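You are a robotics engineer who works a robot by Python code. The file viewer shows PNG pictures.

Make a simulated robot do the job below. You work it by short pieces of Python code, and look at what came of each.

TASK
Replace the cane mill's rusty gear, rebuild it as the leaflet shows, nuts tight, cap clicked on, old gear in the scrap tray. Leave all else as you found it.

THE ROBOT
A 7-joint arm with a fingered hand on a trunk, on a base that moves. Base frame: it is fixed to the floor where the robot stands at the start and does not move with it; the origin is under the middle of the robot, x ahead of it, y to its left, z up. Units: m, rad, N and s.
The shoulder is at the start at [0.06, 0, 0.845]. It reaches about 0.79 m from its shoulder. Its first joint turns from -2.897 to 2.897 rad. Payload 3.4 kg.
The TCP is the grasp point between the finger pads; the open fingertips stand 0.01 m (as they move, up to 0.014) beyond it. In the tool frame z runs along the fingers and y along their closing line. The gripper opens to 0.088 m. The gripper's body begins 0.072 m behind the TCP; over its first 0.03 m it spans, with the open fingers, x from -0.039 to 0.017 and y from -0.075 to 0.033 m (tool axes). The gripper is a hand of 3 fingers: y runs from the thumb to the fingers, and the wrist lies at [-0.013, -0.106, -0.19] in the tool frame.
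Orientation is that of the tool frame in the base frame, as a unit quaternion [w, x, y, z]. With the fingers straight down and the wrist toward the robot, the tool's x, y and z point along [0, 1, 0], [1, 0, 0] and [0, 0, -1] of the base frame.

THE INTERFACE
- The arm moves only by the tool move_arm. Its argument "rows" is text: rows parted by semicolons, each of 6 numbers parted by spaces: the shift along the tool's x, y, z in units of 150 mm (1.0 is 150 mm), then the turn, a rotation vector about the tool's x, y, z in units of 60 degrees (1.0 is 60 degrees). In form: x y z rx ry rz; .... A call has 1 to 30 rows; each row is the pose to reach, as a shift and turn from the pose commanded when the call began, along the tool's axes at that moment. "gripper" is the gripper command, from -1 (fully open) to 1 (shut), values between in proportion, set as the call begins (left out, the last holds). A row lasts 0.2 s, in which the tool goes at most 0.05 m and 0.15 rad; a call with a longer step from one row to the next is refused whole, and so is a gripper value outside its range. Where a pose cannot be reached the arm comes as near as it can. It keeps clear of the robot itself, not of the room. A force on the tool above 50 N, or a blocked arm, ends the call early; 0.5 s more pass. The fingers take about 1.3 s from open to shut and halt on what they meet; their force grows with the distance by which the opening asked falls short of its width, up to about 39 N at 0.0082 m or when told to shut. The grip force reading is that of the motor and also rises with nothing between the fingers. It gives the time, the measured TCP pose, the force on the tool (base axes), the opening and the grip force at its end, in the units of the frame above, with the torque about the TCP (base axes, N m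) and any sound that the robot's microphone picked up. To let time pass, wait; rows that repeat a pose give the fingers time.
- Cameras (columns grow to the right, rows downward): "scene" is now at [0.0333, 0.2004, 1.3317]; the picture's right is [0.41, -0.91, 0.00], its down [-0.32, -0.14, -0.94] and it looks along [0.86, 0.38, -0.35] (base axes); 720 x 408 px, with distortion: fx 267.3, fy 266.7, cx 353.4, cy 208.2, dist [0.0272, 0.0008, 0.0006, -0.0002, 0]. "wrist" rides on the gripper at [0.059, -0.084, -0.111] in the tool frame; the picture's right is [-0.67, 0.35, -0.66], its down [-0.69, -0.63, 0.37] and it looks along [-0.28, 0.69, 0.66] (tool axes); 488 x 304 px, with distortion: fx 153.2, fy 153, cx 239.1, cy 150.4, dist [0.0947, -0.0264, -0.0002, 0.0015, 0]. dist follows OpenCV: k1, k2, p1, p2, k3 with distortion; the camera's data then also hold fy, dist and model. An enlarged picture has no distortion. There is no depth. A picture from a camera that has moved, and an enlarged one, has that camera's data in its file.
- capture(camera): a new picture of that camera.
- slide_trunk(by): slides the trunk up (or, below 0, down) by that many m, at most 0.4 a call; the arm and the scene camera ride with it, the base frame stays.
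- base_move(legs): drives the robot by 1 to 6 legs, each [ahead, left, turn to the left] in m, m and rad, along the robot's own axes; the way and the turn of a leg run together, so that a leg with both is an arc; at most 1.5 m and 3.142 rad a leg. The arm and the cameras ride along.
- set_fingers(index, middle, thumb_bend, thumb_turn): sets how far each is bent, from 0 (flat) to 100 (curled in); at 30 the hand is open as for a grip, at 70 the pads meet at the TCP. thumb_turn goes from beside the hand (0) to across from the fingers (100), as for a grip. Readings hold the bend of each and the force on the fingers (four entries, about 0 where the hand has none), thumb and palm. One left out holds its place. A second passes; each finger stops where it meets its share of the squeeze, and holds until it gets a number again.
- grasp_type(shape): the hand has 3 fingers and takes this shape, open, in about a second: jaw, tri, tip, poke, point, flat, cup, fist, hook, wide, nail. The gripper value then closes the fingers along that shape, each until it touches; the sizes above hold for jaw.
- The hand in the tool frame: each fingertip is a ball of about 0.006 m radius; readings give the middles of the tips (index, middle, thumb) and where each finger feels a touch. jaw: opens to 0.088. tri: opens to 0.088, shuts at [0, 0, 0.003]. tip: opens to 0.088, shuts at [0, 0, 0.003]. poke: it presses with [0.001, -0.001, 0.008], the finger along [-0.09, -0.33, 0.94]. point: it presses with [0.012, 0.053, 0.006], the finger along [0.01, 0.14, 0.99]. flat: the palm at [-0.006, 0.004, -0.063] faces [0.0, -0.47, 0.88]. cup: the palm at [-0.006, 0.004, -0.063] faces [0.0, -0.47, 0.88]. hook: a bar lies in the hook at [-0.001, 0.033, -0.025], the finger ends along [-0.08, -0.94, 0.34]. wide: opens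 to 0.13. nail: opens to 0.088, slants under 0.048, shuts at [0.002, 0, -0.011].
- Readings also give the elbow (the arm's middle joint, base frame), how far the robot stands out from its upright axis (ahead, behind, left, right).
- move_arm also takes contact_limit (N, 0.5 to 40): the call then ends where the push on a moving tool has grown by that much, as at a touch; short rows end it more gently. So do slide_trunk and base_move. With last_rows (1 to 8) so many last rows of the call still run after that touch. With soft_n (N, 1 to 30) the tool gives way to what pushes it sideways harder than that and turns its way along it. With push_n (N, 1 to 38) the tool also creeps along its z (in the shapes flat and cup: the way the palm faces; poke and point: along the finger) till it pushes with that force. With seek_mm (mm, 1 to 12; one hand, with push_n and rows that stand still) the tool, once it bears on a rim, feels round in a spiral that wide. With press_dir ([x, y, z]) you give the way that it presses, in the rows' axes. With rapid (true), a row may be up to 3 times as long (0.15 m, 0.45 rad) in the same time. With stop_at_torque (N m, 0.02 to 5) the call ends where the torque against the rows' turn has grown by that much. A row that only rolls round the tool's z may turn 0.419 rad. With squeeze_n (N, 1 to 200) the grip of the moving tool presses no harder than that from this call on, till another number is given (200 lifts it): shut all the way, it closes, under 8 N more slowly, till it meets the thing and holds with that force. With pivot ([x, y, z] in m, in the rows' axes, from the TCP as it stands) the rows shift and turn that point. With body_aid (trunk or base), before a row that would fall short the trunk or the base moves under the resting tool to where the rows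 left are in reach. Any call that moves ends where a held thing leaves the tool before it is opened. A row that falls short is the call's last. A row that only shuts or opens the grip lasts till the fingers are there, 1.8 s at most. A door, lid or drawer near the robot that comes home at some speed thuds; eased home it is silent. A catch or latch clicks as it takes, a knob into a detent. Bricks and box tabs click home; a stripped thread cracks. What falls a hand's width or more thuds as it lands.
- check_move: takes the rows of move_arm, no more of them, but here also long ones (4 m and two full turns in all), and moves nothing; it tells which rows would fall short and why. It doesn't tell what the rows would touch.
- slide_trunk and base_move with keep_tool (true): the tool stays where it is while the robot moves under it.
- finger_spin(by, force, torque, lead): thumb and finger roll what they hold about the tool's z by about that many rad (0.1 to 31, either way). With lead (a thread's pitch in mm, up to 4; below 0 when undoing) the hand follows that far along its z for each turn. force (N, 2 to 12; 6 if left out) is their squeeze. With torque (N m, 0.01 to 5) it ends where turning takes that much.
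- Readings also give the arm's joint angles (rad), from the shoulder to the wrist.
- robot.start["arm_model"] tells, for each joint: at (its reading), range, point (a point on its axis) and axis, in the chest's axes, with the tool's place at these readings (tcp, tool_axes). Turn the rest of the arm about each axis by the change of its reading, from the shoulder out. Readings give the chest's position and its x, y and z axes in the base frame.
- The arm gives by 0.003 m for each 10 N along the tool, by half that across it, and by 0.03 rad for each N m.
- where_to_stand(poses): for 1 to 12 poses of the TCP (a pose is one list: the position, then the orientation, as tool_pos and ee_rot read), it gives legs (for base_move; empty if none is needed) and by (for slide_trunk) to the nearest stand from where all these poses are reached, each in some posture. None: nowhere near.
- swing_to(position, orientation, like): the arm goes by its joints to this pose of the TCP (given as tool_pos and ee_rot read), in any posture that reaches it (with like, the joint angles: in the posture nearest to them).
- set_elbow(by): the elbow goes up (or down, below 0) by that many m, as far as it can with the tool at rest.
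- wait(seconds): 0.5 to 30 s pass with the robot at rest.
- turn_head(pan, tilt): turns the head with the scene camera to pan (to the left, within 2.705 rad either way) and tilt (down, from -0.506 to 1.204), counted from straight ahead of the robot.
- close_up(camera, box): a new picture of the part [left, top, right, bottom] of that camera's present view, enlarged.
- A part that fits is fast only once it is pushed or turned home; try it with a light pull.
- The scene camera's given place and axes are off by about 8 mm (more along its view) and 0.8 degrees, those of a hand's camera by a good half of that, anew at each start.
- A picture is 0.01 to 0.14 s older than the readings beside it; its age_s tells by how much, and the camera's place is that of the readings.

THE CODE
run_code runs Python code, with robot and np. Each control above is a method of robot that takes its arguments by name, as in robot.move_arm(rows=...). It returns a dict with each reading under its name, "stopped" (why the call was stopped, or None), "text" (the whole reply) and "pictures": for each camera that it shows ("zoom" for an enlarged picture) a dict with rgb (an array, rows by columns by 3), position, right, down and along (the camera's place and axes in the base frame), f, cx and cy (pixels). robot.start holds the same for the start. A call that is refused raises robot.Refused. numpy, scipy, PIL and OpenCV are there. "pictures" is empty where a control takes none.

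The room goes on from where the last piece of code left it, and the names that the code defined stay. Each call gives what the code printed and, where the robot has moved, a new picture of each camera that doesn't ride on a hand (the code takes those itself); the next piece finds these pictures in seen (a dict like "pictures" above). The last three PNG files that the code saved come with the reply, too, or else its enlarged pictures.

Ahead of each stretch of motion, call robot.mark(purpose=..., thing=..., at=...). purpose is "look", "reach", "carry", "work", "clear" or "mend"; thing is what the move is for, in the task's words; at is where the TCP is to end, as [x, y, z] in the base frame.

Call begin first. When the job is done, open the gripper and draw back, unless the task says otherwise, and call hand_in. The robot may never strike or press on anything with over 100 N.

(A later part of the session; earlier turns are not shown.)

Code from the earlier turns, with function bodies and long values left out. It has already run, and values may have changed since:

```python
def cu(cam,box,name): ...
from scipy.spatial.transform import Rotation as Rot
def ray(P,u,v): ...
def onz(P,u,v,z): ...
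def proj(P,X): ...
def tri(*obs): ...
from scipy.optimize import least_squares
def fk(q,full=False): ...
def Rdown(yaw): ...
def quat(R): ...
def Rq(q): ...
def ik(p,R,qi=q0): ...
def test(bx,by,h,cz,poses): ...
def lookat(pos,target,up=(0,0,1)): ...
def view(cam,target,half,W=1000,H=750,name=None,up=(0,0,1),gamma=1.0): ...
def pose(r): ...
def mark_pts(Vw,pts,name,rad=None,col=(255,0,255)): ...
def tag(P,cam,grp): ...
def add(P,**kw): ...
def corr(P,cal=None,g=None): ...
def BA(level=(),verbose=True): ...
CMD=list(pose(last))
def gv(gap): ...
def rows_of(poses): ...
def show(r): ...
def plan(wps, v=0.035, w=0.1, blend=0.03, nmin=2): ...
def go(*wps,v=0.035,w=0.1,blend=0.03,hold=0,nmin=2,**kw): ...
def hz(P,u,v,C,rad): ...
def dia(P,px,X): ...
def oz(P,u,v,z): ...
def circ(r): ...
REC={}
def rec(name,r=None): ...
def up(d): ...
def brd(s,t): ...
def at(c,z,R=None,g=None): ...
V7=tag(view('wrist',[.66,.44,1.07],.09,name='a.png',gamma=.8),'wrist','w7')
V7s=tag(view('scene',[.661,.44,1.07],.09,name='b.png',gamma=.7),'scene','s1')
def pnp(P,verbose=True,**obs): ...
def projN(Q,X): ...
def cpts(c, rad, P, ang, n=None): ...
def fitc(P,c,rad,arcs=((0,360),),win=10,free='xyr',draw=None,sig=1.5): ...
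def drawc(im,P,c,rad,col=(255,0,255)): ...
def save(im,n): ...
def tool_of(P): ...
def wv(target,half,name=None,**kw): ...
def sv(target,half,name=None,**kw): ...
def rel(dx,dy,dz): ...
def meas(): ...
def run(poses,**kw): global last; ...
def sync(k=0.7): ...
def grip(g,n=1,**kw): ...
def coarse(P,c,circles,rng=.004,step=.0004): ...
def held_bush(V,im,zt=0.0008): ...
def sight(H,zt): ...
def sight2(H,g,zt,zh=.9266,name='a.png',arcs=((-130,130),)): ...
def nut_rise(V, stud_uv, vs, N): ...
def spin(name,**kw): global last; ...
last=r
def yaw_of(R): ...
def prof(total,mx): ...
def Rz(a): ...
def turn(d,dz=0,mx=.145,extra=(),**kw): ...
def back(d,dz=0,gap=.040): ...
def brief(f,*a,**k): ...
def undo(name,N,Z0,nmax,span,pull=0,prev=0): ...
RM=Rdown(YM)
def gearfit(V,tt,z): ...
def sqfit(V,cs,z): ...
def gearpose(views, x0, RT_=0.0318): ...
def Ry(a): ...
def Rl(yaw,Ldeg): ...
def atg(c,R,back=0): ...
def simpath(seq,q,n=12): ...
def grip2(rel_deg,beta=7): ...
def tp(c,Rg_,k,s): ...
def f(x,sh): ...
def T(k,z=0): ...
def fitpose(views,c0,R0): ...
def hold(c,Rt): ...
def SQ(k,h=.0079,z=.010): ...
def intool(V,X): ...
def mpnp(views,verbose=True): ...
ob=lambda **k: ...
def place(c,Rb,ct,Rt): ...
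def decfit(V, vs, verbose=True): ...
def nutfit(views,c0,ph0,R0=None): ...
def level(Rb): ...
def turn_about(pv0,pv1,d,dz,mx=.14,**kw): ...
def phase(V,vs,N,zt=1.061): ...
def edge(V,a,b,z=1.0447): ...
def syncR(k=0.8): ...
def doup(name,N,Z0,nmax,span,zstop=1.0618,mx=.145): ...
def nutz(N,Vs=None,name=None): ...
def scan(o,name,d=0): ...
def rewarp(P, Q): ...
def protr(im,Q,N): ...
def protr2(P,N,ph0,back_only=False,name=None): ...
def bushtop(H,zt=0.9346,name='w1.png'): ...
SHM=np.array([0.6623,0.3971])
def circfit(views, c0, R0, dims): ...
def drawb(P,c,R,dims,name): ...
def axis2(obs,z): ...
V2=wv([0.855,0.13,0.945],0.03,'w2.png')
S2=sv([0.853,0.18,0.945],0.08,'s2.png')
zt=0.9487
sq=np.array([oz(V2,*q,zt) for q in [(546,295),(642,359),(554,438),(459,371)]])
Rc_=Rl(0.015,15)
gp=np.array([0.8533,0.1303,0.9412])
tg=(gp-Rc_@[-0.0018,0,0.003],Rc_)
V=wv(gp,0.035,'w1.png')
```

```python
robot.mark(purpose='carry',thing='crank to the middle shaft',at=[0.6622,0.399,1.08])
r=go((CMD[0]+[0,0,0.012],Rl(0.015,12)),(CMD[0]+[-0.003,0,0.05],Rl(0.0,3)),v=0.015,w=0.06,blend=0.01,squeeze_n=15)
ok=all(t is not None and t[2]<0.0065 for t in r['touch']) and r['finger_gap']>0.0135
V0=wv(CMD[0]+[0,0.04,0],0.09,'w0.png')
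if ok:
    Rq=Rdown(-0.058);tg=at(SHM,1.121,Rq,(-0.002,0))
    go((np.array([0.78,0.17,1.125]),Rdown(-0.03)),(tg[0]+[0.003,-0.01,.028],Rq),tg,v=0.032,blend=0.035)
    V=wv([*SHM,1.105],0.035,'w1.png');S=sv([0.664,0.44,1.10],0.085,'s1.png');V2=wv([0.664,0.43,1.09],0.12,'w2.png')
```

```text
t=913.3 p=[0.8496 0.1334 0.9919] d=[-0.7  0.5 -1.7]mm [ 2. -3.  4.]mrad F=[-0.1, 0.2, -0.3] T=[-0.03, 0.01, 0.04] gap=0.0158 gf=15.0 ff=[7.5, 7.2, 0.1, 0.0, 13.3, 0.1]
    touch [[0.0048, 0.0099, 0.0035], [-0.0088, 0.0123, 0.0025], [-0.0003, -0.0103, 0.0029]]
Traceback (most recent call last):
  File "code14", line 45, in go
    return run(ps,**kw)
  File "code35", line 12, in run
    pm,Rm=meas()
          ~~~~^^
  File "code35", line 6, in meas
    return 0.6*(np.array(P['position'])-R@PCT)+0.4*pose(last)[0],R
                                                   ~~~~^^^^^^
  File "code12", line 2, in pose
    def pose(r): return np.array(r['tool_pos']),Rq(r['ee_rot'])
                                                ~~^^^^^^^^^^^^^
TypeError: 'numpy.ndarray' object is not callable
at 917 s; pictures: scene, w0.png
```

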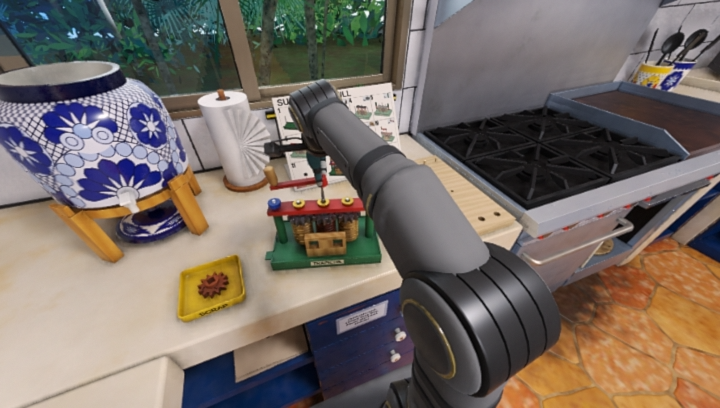

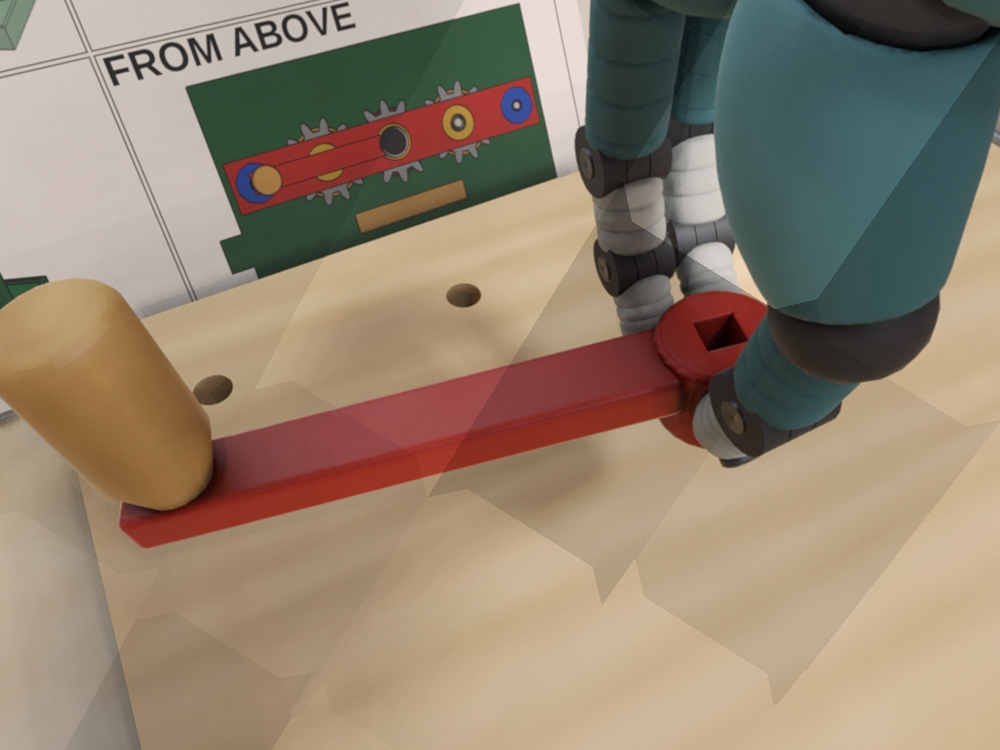

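```python
def Rq(q): return Rot.from_quat([q[1],q[2],q[3],q[0]]).as_matrix()
print(last['stopped'],last['tool_pos'],CMD[0],last['force'],last['ft_torque'],last['finger_gap'],last['gripper_force'],last['touch'],yaw_of(pose(last)[1]))
V=wv([*SHM,1.108],0.035,'w1.png');S=sv([0.664,0.44,1.10],0.085,'s1.png');V2=wv([0.664,0.43,1.09],0.12,'w2.png')
```

```text
None [0.6608, 0.4004, 1.1203] [0.6624 0.3991 1.121 ] [-0.3, -0.7, -0.5] [-0.03, 0.01, 0.01] 0.0158 15.1 [[0.0041, 0.0104, 0.0023], [-0.0092, 0.0124, 0.0028], [-0.0011, -0.0096, 0.003]] -0.0565629996452184
at 917 s; pictures: w1.png, s1.png, w2.png
```

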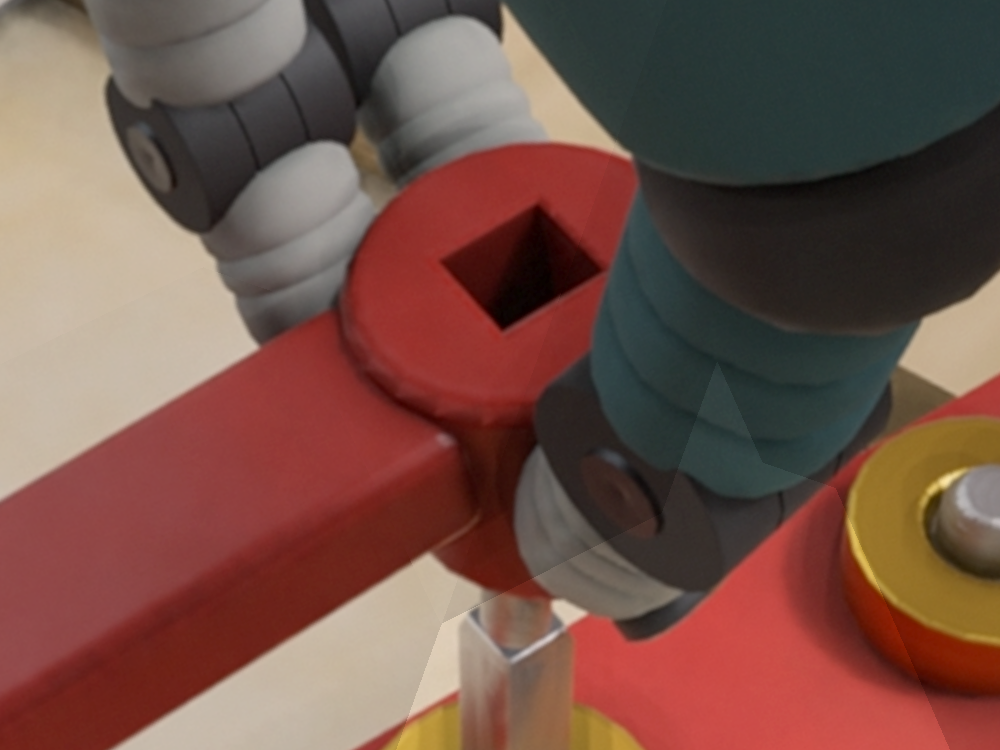

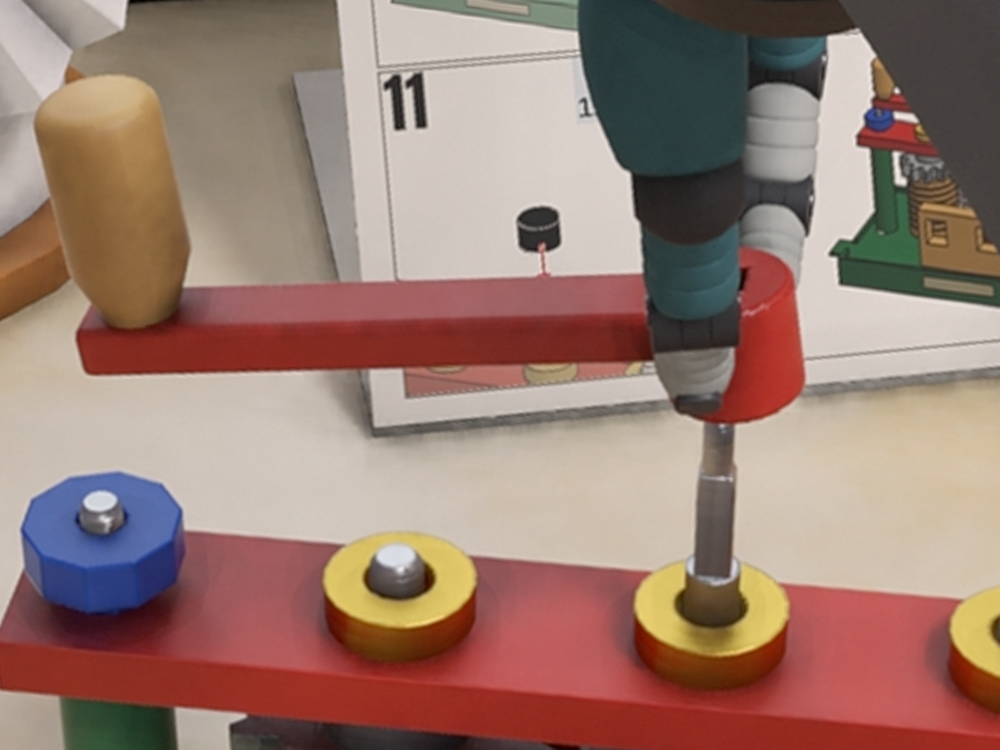

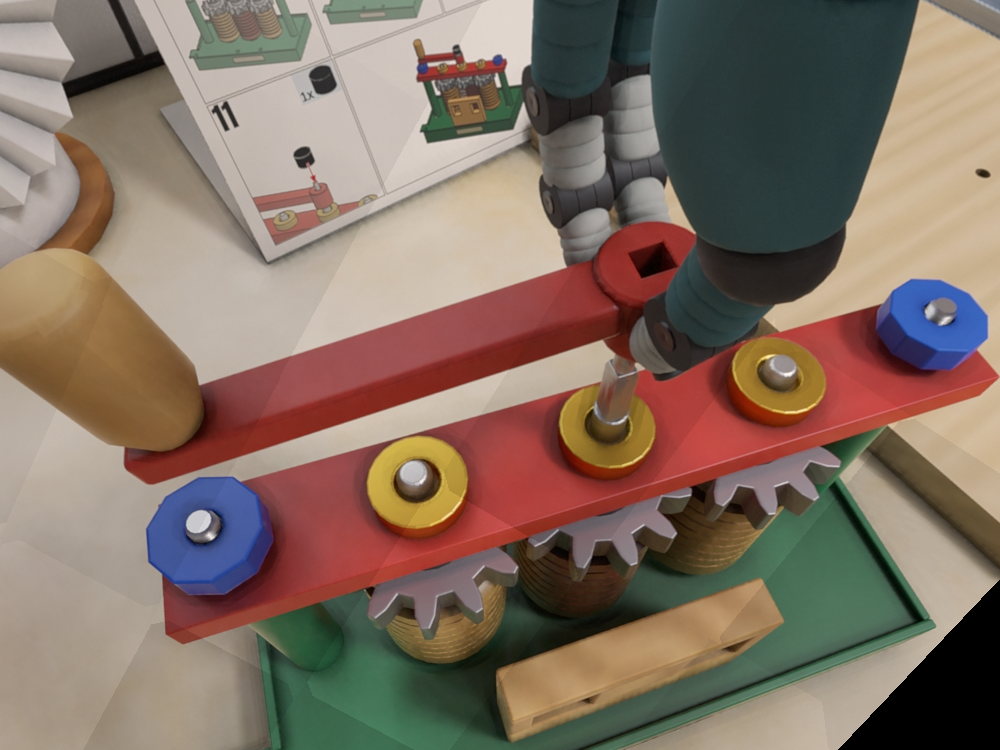

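```python
save(V7s['rgb'],'a.png');save(V7['rgb'],'b.png')
S3=sv([*SHM,1.105],0.03,'c.png')
```

```text
at 917 s; pictures: a.png, b.png, c.png
```

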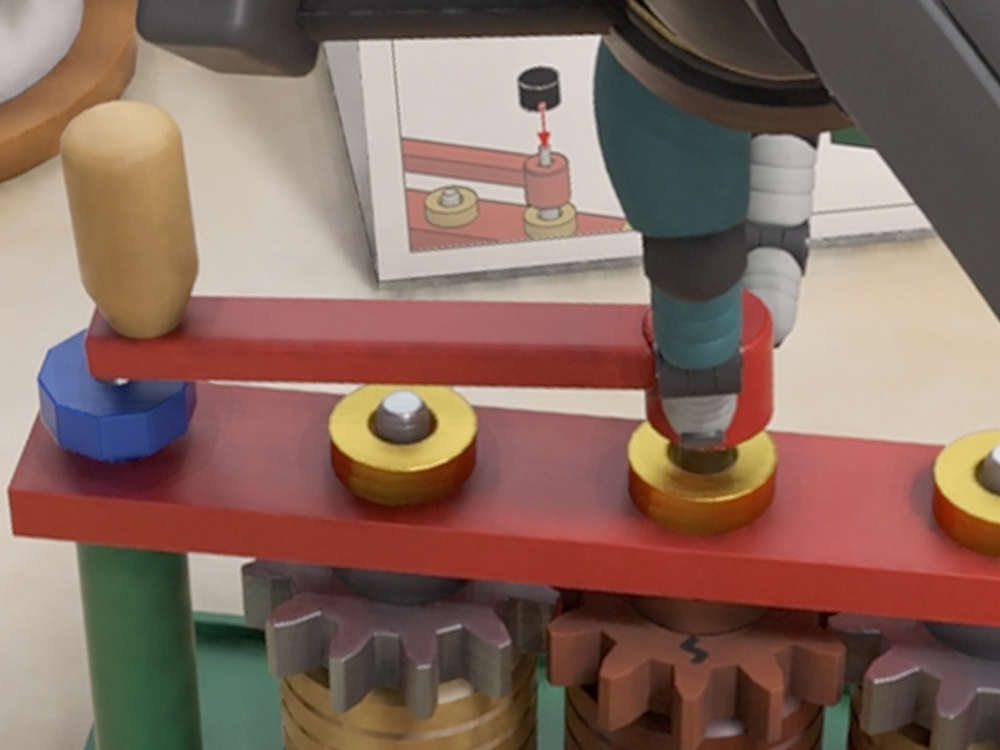

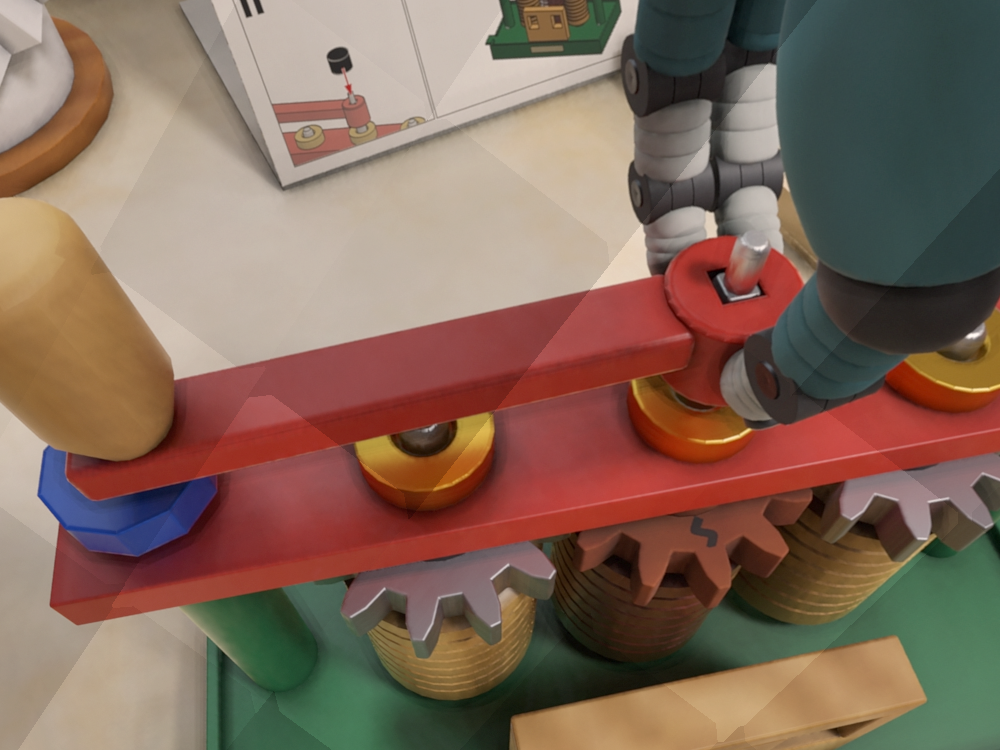

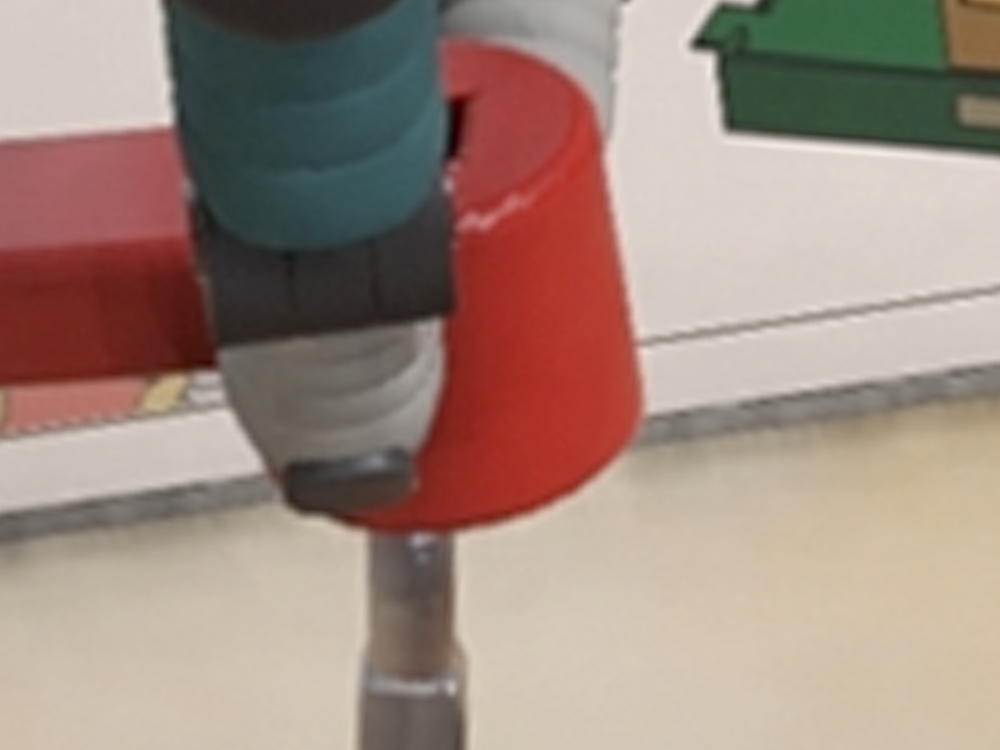

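```python
mpnp([(V2,dict(studL=(201,523),shL=(413,473),shR=(782,365),studR=(943,307),brFL=(165,632),fpBL=(498,671),fpBR=(762,579),fpFR=(783,620),rimFR=(935,624))),(V,{})])
def crank_res(P,o,c,R,m):
    zb,zt,L,r,h=m;Q=corr(P);sc=P['f']*.0003/np.linalg.norm(c-P['position']);res=[];W=lambda X:projN(Q,c+np.atleast_2d(X)@R.T);s=.00405
    M=dict(bl=(s,s,0),br=(s,-s,0),fr=(-s,-s,0),fl=(-s,s,0),end=(-.0066,L,zb))
    a=np.radians(np.arange(0,360,1.))
    for k,pts in o.items():
        if k in M: res+=list((W(np.array(M[k]))[0]-pts)/sc)
        elif k in('fb','bt'):
            A,B=W(np.array([[-.0067,.01,zb],[-.0067,.11,zb]] if k=='fb' else [[.0067,.01,zt],[.0067,.11,zt]]));t=(B-A)/np.linalg.norm(B-A)
            res+=[(np.array(q)-A)@[t[1],-t[0]]/sc for q in pts]
        else:
            z=-.0006 if k=='ht' else -h;uv=W(np.c_[r*np.cos(a),r*np.sin(a),z+0*a])
            for q in np.array(pts,float):
                i=np.argmin(np.linalg.norm(uv-q,axis=1));t=uv[(i+1)%360]-uv[i-1];res.append((q-uv[i])@np.array([t[1],-t[0]])/np.linalg.norm(t)/sc)
    return res
def crankfit(sets,m0,free=True):
    n=len(sets)
    def un(x,i): return sets[i][1]+x[6*i:6*i+3],Rot.from_rotvec(x[6*i+3:6*i+6]).as_matrix()@sets[i][2]
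    def f(x):
        m=m0+x[6*n:];r=list(x[6*n:]/(.001 if free else 1e-6))
        for i,(vs,_,_) in enumerate(sets):
            c,R=un(x,i)
            for P,o in vs:r+=crank_res(P,o,c,R,m)
        return np.array(r)
    s=least_squares(f,np.zeros(6*n+5),x_scale=np.r_[np.tile([.001]*3+[.02]*3,n),[.001]*5],loss='soft_l1');sd=np.sqrt(np.diag(np.linalg.pinv(s.jac.T@s.jac)))
    out=[]
    for i in range(n):
        c,R=un(s.x,i);out.append((c,R));print('top',c,'normal',R[:,2],'yaw',np.degrees(np.arctan2(-R[0,1],R[1,1])).round(2),'sd',(sd[6*i:6*i+6]*1000).round(1))
    print('model',m0+s.x[6*n:],'rms',np.sqrt(np.mean(s.fun**2)).round(2));return out,m0+s.x[6*n:]
now=[(V,dict(bl=(441,262),br=(540,203),fr=(604,270),fl=(503,331),ht=[(400,190),(460,156),(530,143),(600,149),(350,262),(340,300)],bt=[(338,308),(170,397),(0,500)],fb=[(478,517),(300,628),(113,749)],hb=[(440,560),(480,585),(530,598)])),
     (V2,dict(end=(150,484),fb=[(380,409)],bt=[(200,383),(400,322),(590,262)])),
     (S,dict(end=(88,375),fb=[(370,367),(650,361)],bt=[(185,286),(400,280),(645,274)])),
     (S3,dict(br=(473,93),ht=[(450,38),(520,52),(570,80),(596,115)],hb=[(641,420),(615,462),(560,503),(490,526),(420,534),(350,524)]))]
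old=[(V7,dict(bl=(707,271),fr=(768,294),fl=(723,305),end=(95,501),fb=[(400,432),(686,367)],bt=[(175,381),(420,322),(662,274)],ht=[(680,255),(720,238),(790,262),(668,280)])),
     (V7s,dict(end=(95,378),fb=[(370,382),(650,388)],bt=[(190,296),(420,300),(645,305)],ht=[(750,293),(768,308)],hb=[(772,420),(750,440),(730,447),(655,425)]))]
out,CM=crankfit([(now,np.array([*SHM,1.126]),Rot.from_rotvec([-.09,0,-.08]).as_matrix()),(old,np.array([*SHM,1.084]),Rz(-.06))],np.array([-.011,-.001,.1125,.0117,.0215]))
c,Rb=out[0];print('bottom',c+Rb@[0,0,-CM[4]],intool(V,c))
sqv=np.array([oz(V,*q,1.0837) for q in [(465,615),(511,662),(566,628)]]);print(sqv,np.degrees(np.arctan2(*(sqv[0]-sqv[1])[[1,0]])),np.degrees(np.arctan2(*(sqv[1]-sqv[2])[[1,0]]))-90,(sqv[0]+sqv[2])/2)
print(axis2([(S3,412,720),(V,517,700)],1.08))
```

```text
pnp [ 0.2 -0.5  1.9 -1.2  2.5 -1.8] res [-0.8 -1.   0.5 -0.9 -2.  -2.4  1.7 -0.9  2.6  2.9 -1.  -0.5 -1.4 -1.4  0.7  0.8 -0.6  2.4]
top [0.6619 0.3971 1.1244] normal [0.0641 0.138  0.9884] yaw -5.92 sd [ 0.3  0.2  0.3  6.1 22.3  7.5]
top [0.6619 0.3973 1.0858] normal [0.0578 0.0584 0.9966] yaw -2.33 sd [ 0.4  0.3  0.5  7.5 25.6  8. ]
model [-0.012  -0.0022  0.1143  0.0114  0.0217] rms 0.95
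bottom [0.6605 0.3941 1.1029] [-0.0029  0.0015 -0.0041]
[[0.6654 0.3993 1.0837]
 [0.6597 0.3993 1.0837]
 [0.6594 0.394  1.0837]] 0.039645099284062464 -2.609455716561655 [0.6624 0.3967 1.0837]
[0.6615 0.3972]
at 917 s; pictures: none, as the robot has not moved
```

```python
Rb2=Rot.from_rotvec([0,-0.03,0]).as_matrix()@Rb   # trust half of the weakly seen roll
AX=np.array([0.6620,0.3970])
t1=place(c,Rb2,[*AX,1.1205],Rz(np.radians(-3.0)))
print(t1[0]-CMD[0])
go(t1,v=0.003,w=0.04,contact_limit=2)
V=wv([*SHM,1.105],0.035,'w1.png');S3=sv([*SHM,1.103],0.03,'s2.png');S=sv([0.664,0.44,1.10],0.085,'s1.png');V2=wv([0.664,0.43,1.09],0.12)
```

```text
[ 0.0001  0.0003 -0.0035]
t=918.8 p=[0.6598 0.4007 1.1168] d=[-2.8  1.2 -0.7]mm [-1. -2. -1.]mrad F=[-0.4, 0.5, -0.1] T=[-0.05, -0.01, 0.0] gap=0.0158 gf=15.1 ff=[6.9, 7.9, 0.0, 0.0, 13.7, 0.0]
    touch [[0.0045, 0.0104, 0.0027], [-0.0089, 0.013, 0.0028], [-0.0003, -0.0103, 0.0033]]
at 919 s; pictures: scene, w1.png, s2.png, s1.png
```

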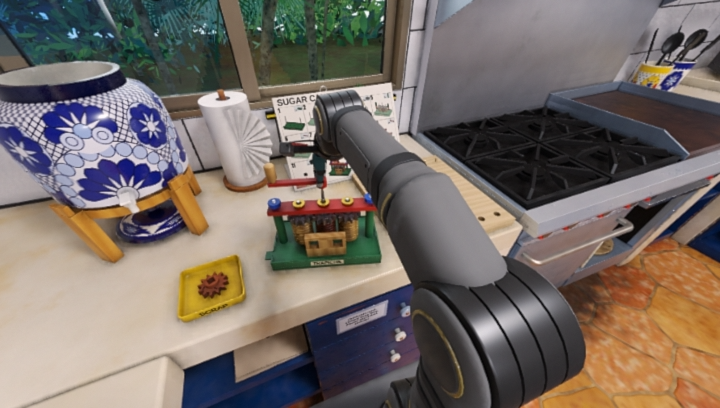

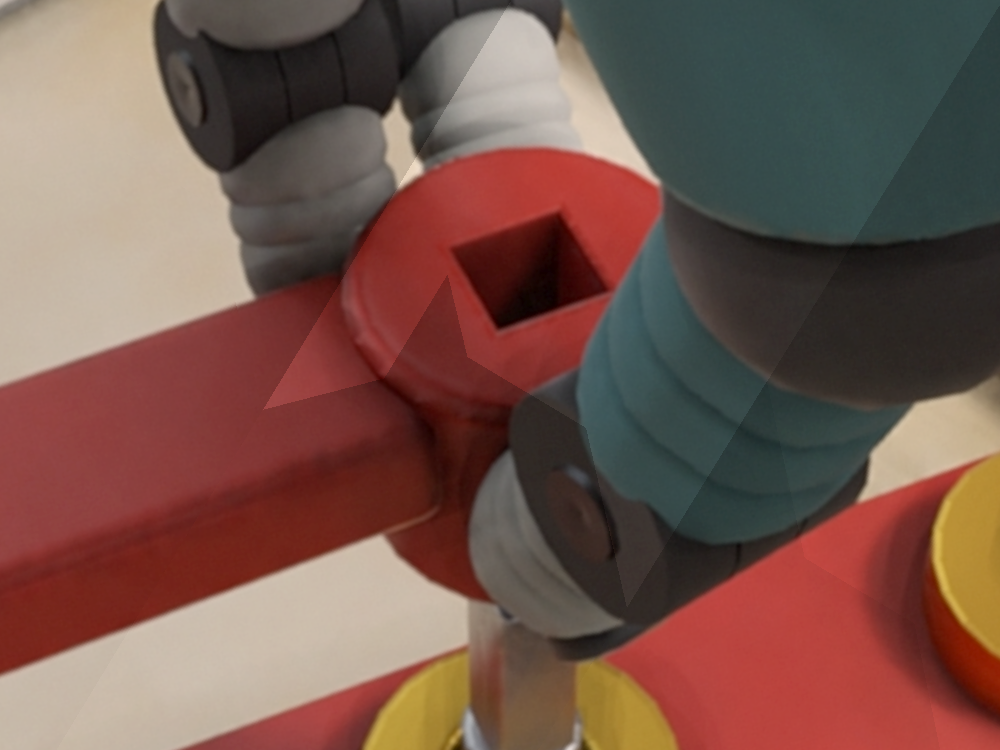

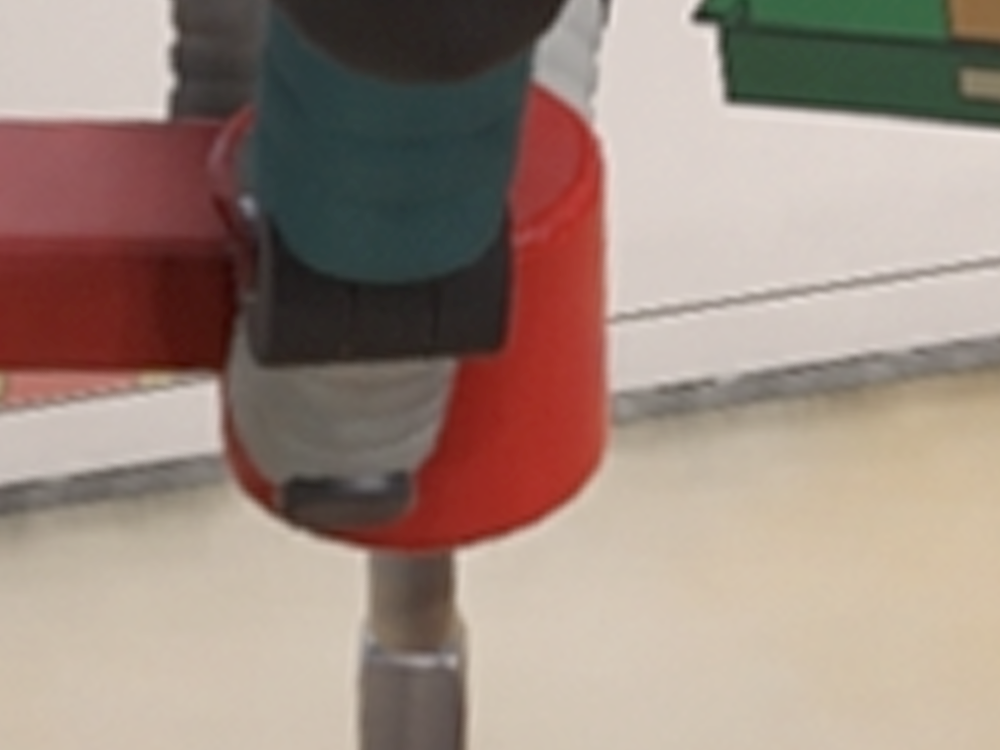

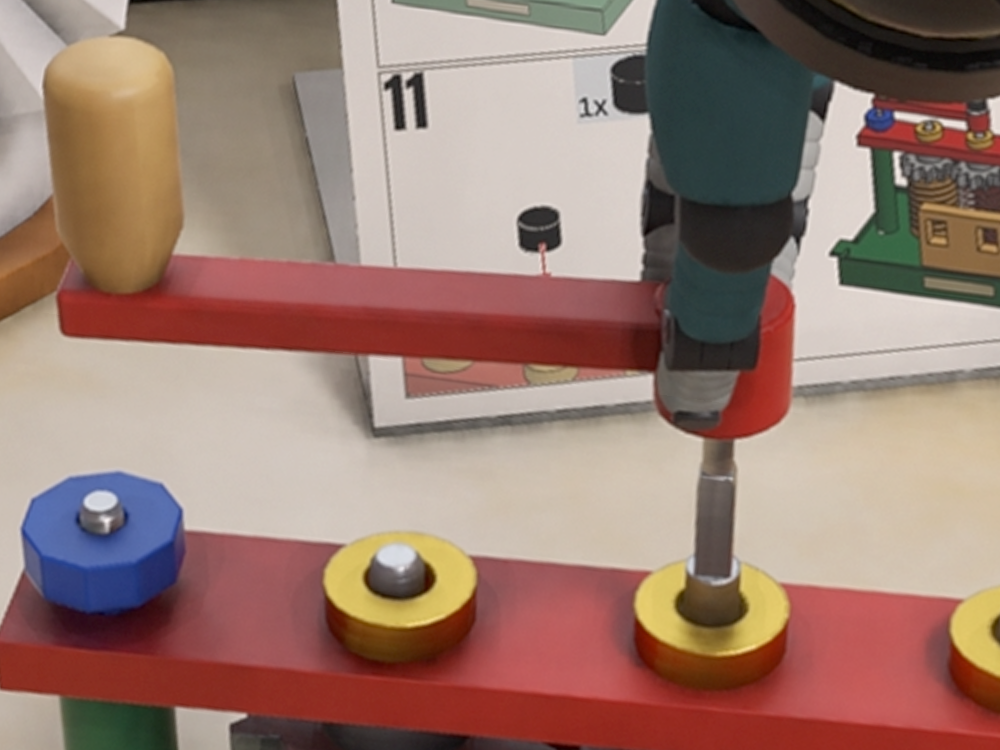

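```python
go(rel(0.0002,0.0001,-0.003),rel(0.0002,0.0001,-0.040),v=0.0035,blend=0.001,contact_limit=3)
V=wv([*SHM,1.08],0.035,'w1.png');S=sv([0.664,0.44,1.08],0.085,'s1.png')
```

```text
t=922.4 p=[0.6599 0.3987 1.08  ] d=[-2.8 -0.9  0. ]mm [ 2. -2. -1.]mrad F=[0.0, 0.3, 1.3] T=[-0.03, 0.0, -0.02] gap=0.0161 gf=15.4 ff=[7.0, 8.9, 0.1, 0.0, 14.5, 0.0]
   STOP stopped in row 15: the force on the tool changed by as much as was asked; the commanded pose now lies on the row's line, as far along as the tool got
    touch [[0.0037, 0.0089, 0.0023], [-0.0086, 0.012, 0.0031], [-0.001, -0.0106, 0.0027]]
at 922 s; pictures: scene, w1.png, s1.png
```

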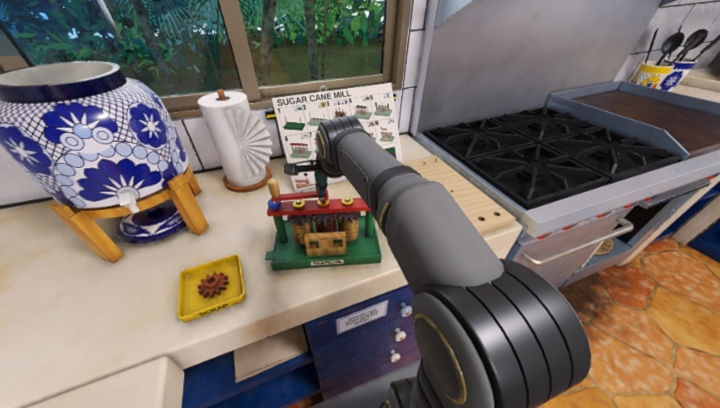

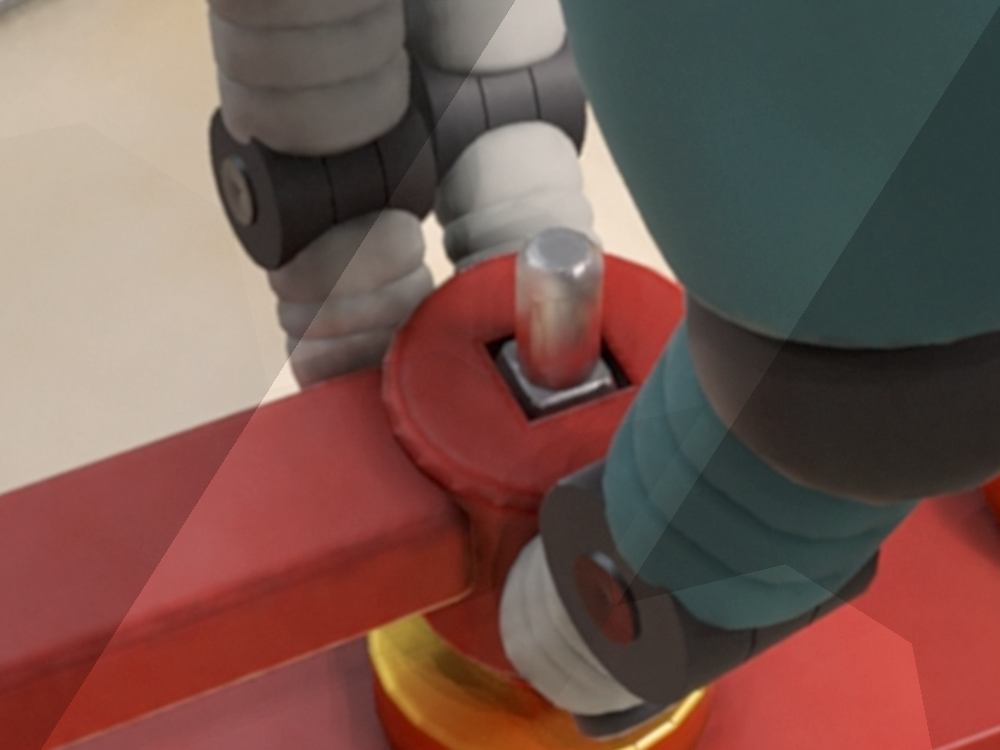

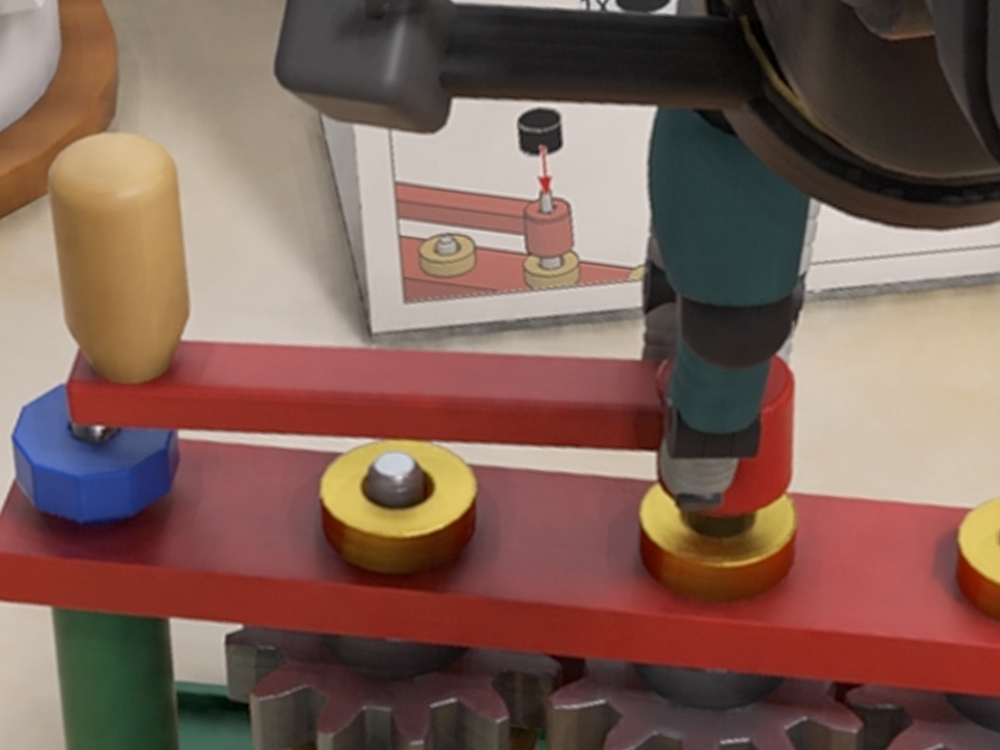

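```python
robot.mark(purpose='clear',thing='crank',at=[*CMD[0][:2],1.13])
p0,R0=CMD[0].copy(),CMD[1]
run([(p0+[0,0,.0003],R0)]*3,gripper=gv(0.036))
syncR(.7)
CP=(0.7312,0.0185);tg=at(CP,0.968,RM,(-0.0016,0))
robot.mark(purpose='reach',thing='black cap',at=[tg[0][0],tg[0][1],0.937])
go((CMD[0]+[0,0,0.06],CMD[1]),(np.array([0.70,0.20,1.125]),RM),(tg[0]+[0,0.01,.08],RM),tg,v=0.04,blend=0.025)
V=wv([*CP,0.935],0.03,'w1.png');print(tool_of(V)[0],CMD[0])
S=sv([0.664,0.42,1.07],0.11,'s1.png')
print(REC['cap_on']['p'],REC['cap_on']['cmd'][0],REC['cap_park']['p'],REC['cap_park']['c'])
```

```text
t=924.0 p=[0.6605 0.3995 1.0802] d=[-2.2 -0.  -0.1]mm [ 3. -2. -2.]mrad F=[-0.27, 0.11, 0.2] T=[-0.03, 0.01, -0.01] gap=0.0362 gf=0.0 ff=[0.1, 0.1, 0.0, 0.1, 0.1, 0.0]
sync [ 2.4 -1.4 -2.1] [0.6612 0.3995 1.0802]
t=928.3 p=[0.7323 0.0195 0.9688] d=[ 1.  -0.6  0.8]mm [-4. -1.  4.]mrad F=[-0.5, -0.6, 0.1] T=[0.0, -0.02, 0.01] gap=0.0362 gf=0.1 ff=[0.0, 0.0, 0.0, 0.1, 0.0, 0.0]
[0.733  0.0192 0.9685] [0.7313 0.0201 0.968 ]
[0.6614 0.3992 1.0954] [0.662  0.3993 1.0965] [0.731  0.0198 0.9362] [-0.0005  0.0002]
at 928 s; pictures: scene, w1.png, s1.png
```

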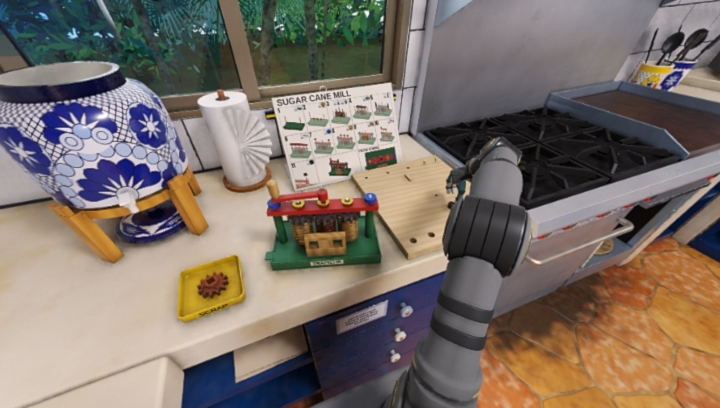

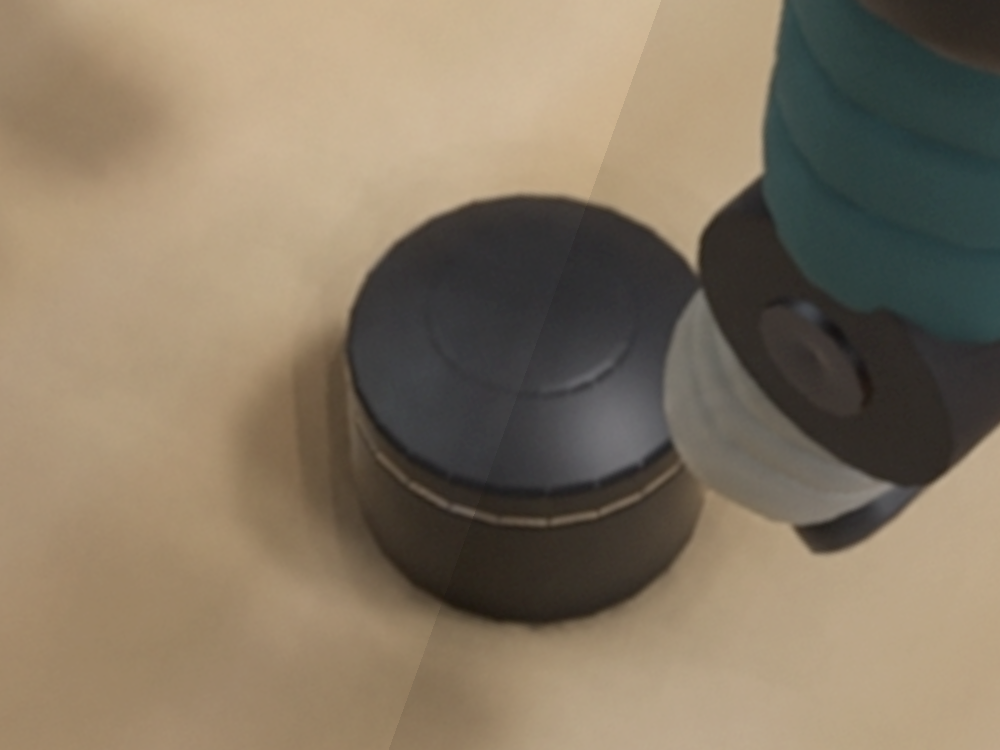

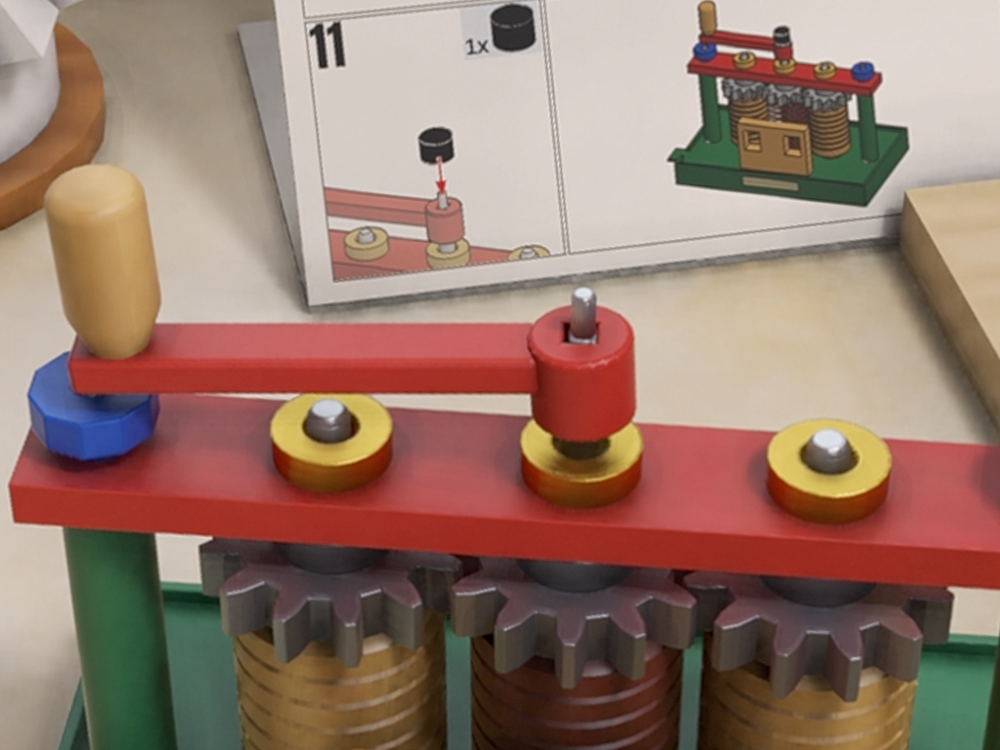

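```python
ct=oz(V,531,341,0.940);print(ct,np.linalg.norm(oz(V,346,345,.940)-ct), oz(V,531,622,.9266))
syncR(.7)
cb=0.6*(CMD[0][:2]+ct[:2]-tool_of(V)[0][:2])+0.4*np.array([0.7312,0.0190]);print(cb)
tg=at(cb,0.9368,RM,(-0.0016,0.0))
go((tg[0]+[0,0,.015],RM),tg,v=0.011,blend=0.006,contact_limit=3)
V=wv([*cb,0.935],0.03,'w0.png')
r=grip(1,2,squeeze_n=11)
V=wv([*cb,0.935],0.03,'w1.png')
```

```text
[0.7323 0.0174 0.94  ] 0.01086719024445316 [0.7237 0.0245 0.9266]
sync [-2.3 -0.2  1.7] [0.732  0.0197 0.9686]
[0.7313 0.0183]
t=930.1 p=[0.7328 0.0205 0.9369] d=[1.4 0.6 0.1]mm [-2.  1.  4.]mrad F=[-0.2, -0.3, -0.4] T=[0.01, -0.02, 0.02] gap=0.0362 gf=0.0 ff=[0.0, 0.0, 0.1, 0.1, 0.0, 0.1]
t=931.8 p=[0.7329 0.0207 0.937 ] d=[1.5 0.8 0.2]mm [-2.  1.  4.]mrad F=[0.4, 0.08, 0.26] T=[-0.01, -0.02, 0.01] gap=0.0142 gf=7.2 ff=[4.3, 3.7, 0.0, 0.1, 7.8, 0.0]
    touch [[0.0037, 0.0079, 0.0021], [-0.0083, 0.0092, 0.0025], [-0.0002, -0.0109, 0.0011]]
at 932 s; pictures: scene, w0.png, w1.png
```

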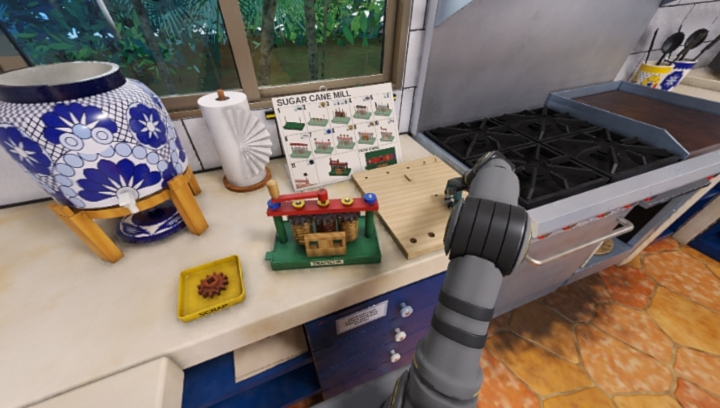

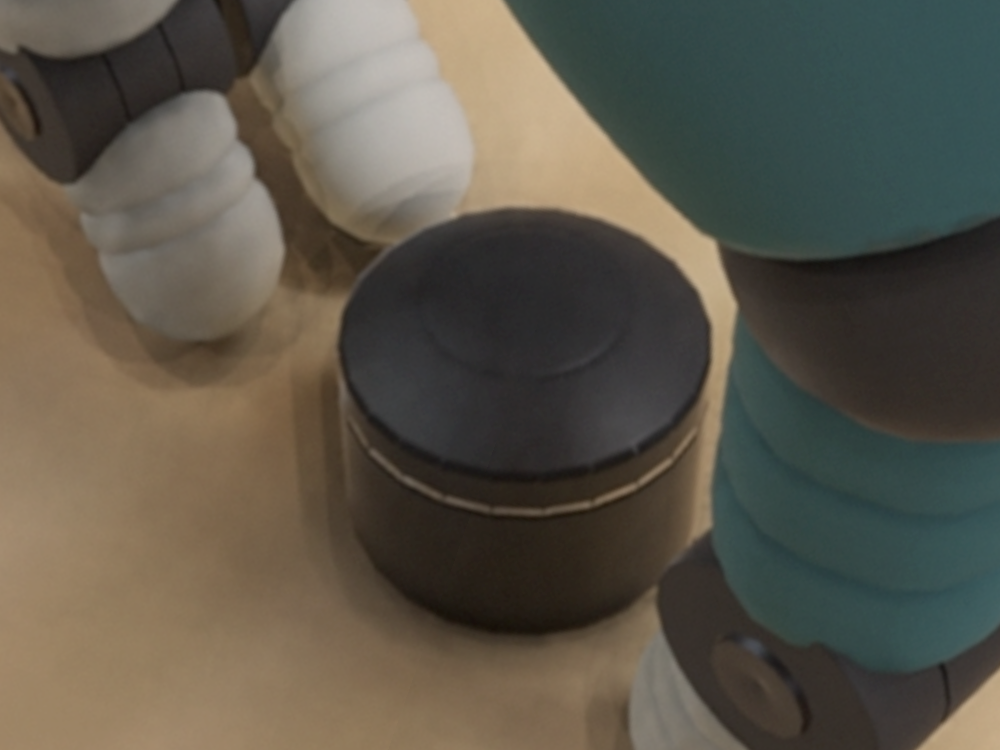

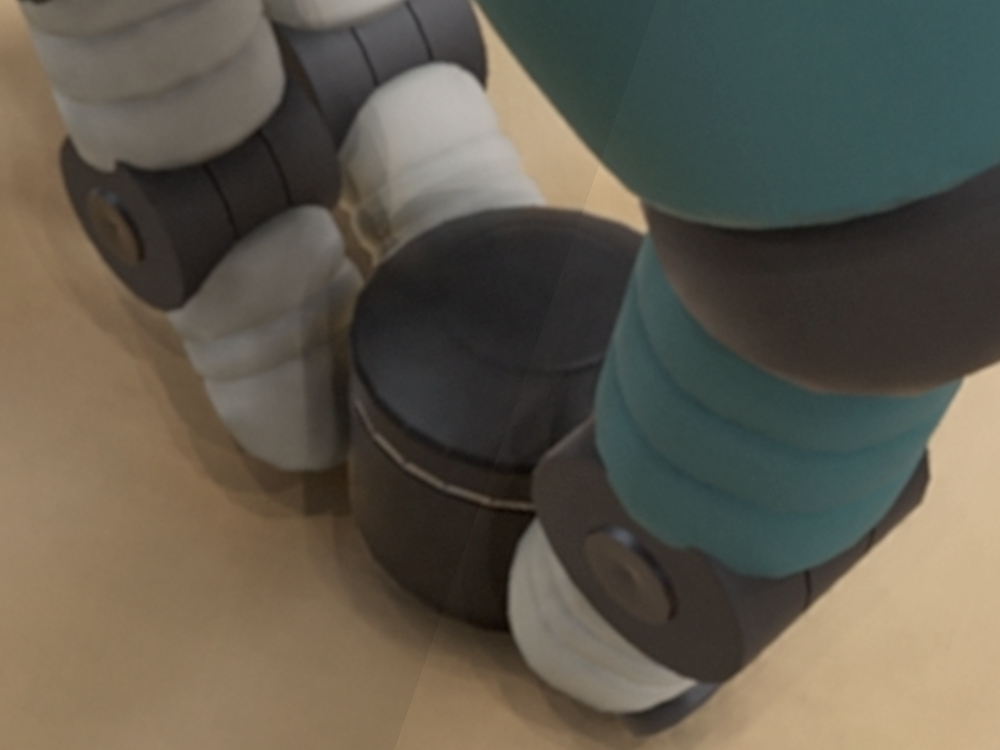

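```python
tg=at(AX,1.112,RM,(-0.002,-0.0003))
robot.mark(purpose='carry',thing='black cap to the pin',at=[tg[0][0],tg[0][1],1.095])
go(up(0.06),(np.array([0.715,0.12,1.125]),RM),(tg[0]+[0,-0.005,.032],RM),tg,v=0.038,blend=0.04)
V=wv([*SHM,1.104],0.03,'w1.png');S3=sv([*SHM,1.104],0.03,'s2.png');V2=wv([0.664,0.41,1.08],0.12,'w2.png')
```

```text
t=936.2 p=[0.6621 0.3996 1.1127] d=[-0.3  0.6  0.7]mm [-3. -0.  1.]mrad F=[1.1, 0.2, -0.4] T=[0.01, -0.03, 0.0] gap=0.0112 gf=7.8 ff=[3.7, 4.4, 0.0, 0.0, 6.4, 0.0]
    touch [[0.003, 0.0071, 0.0035], [-0.0089, 0.0101, 0.0033], [0.0, -0.0096, 0.0044]]
at 936 s; pictures: scene, w1.png, s2.png, w2.png
```

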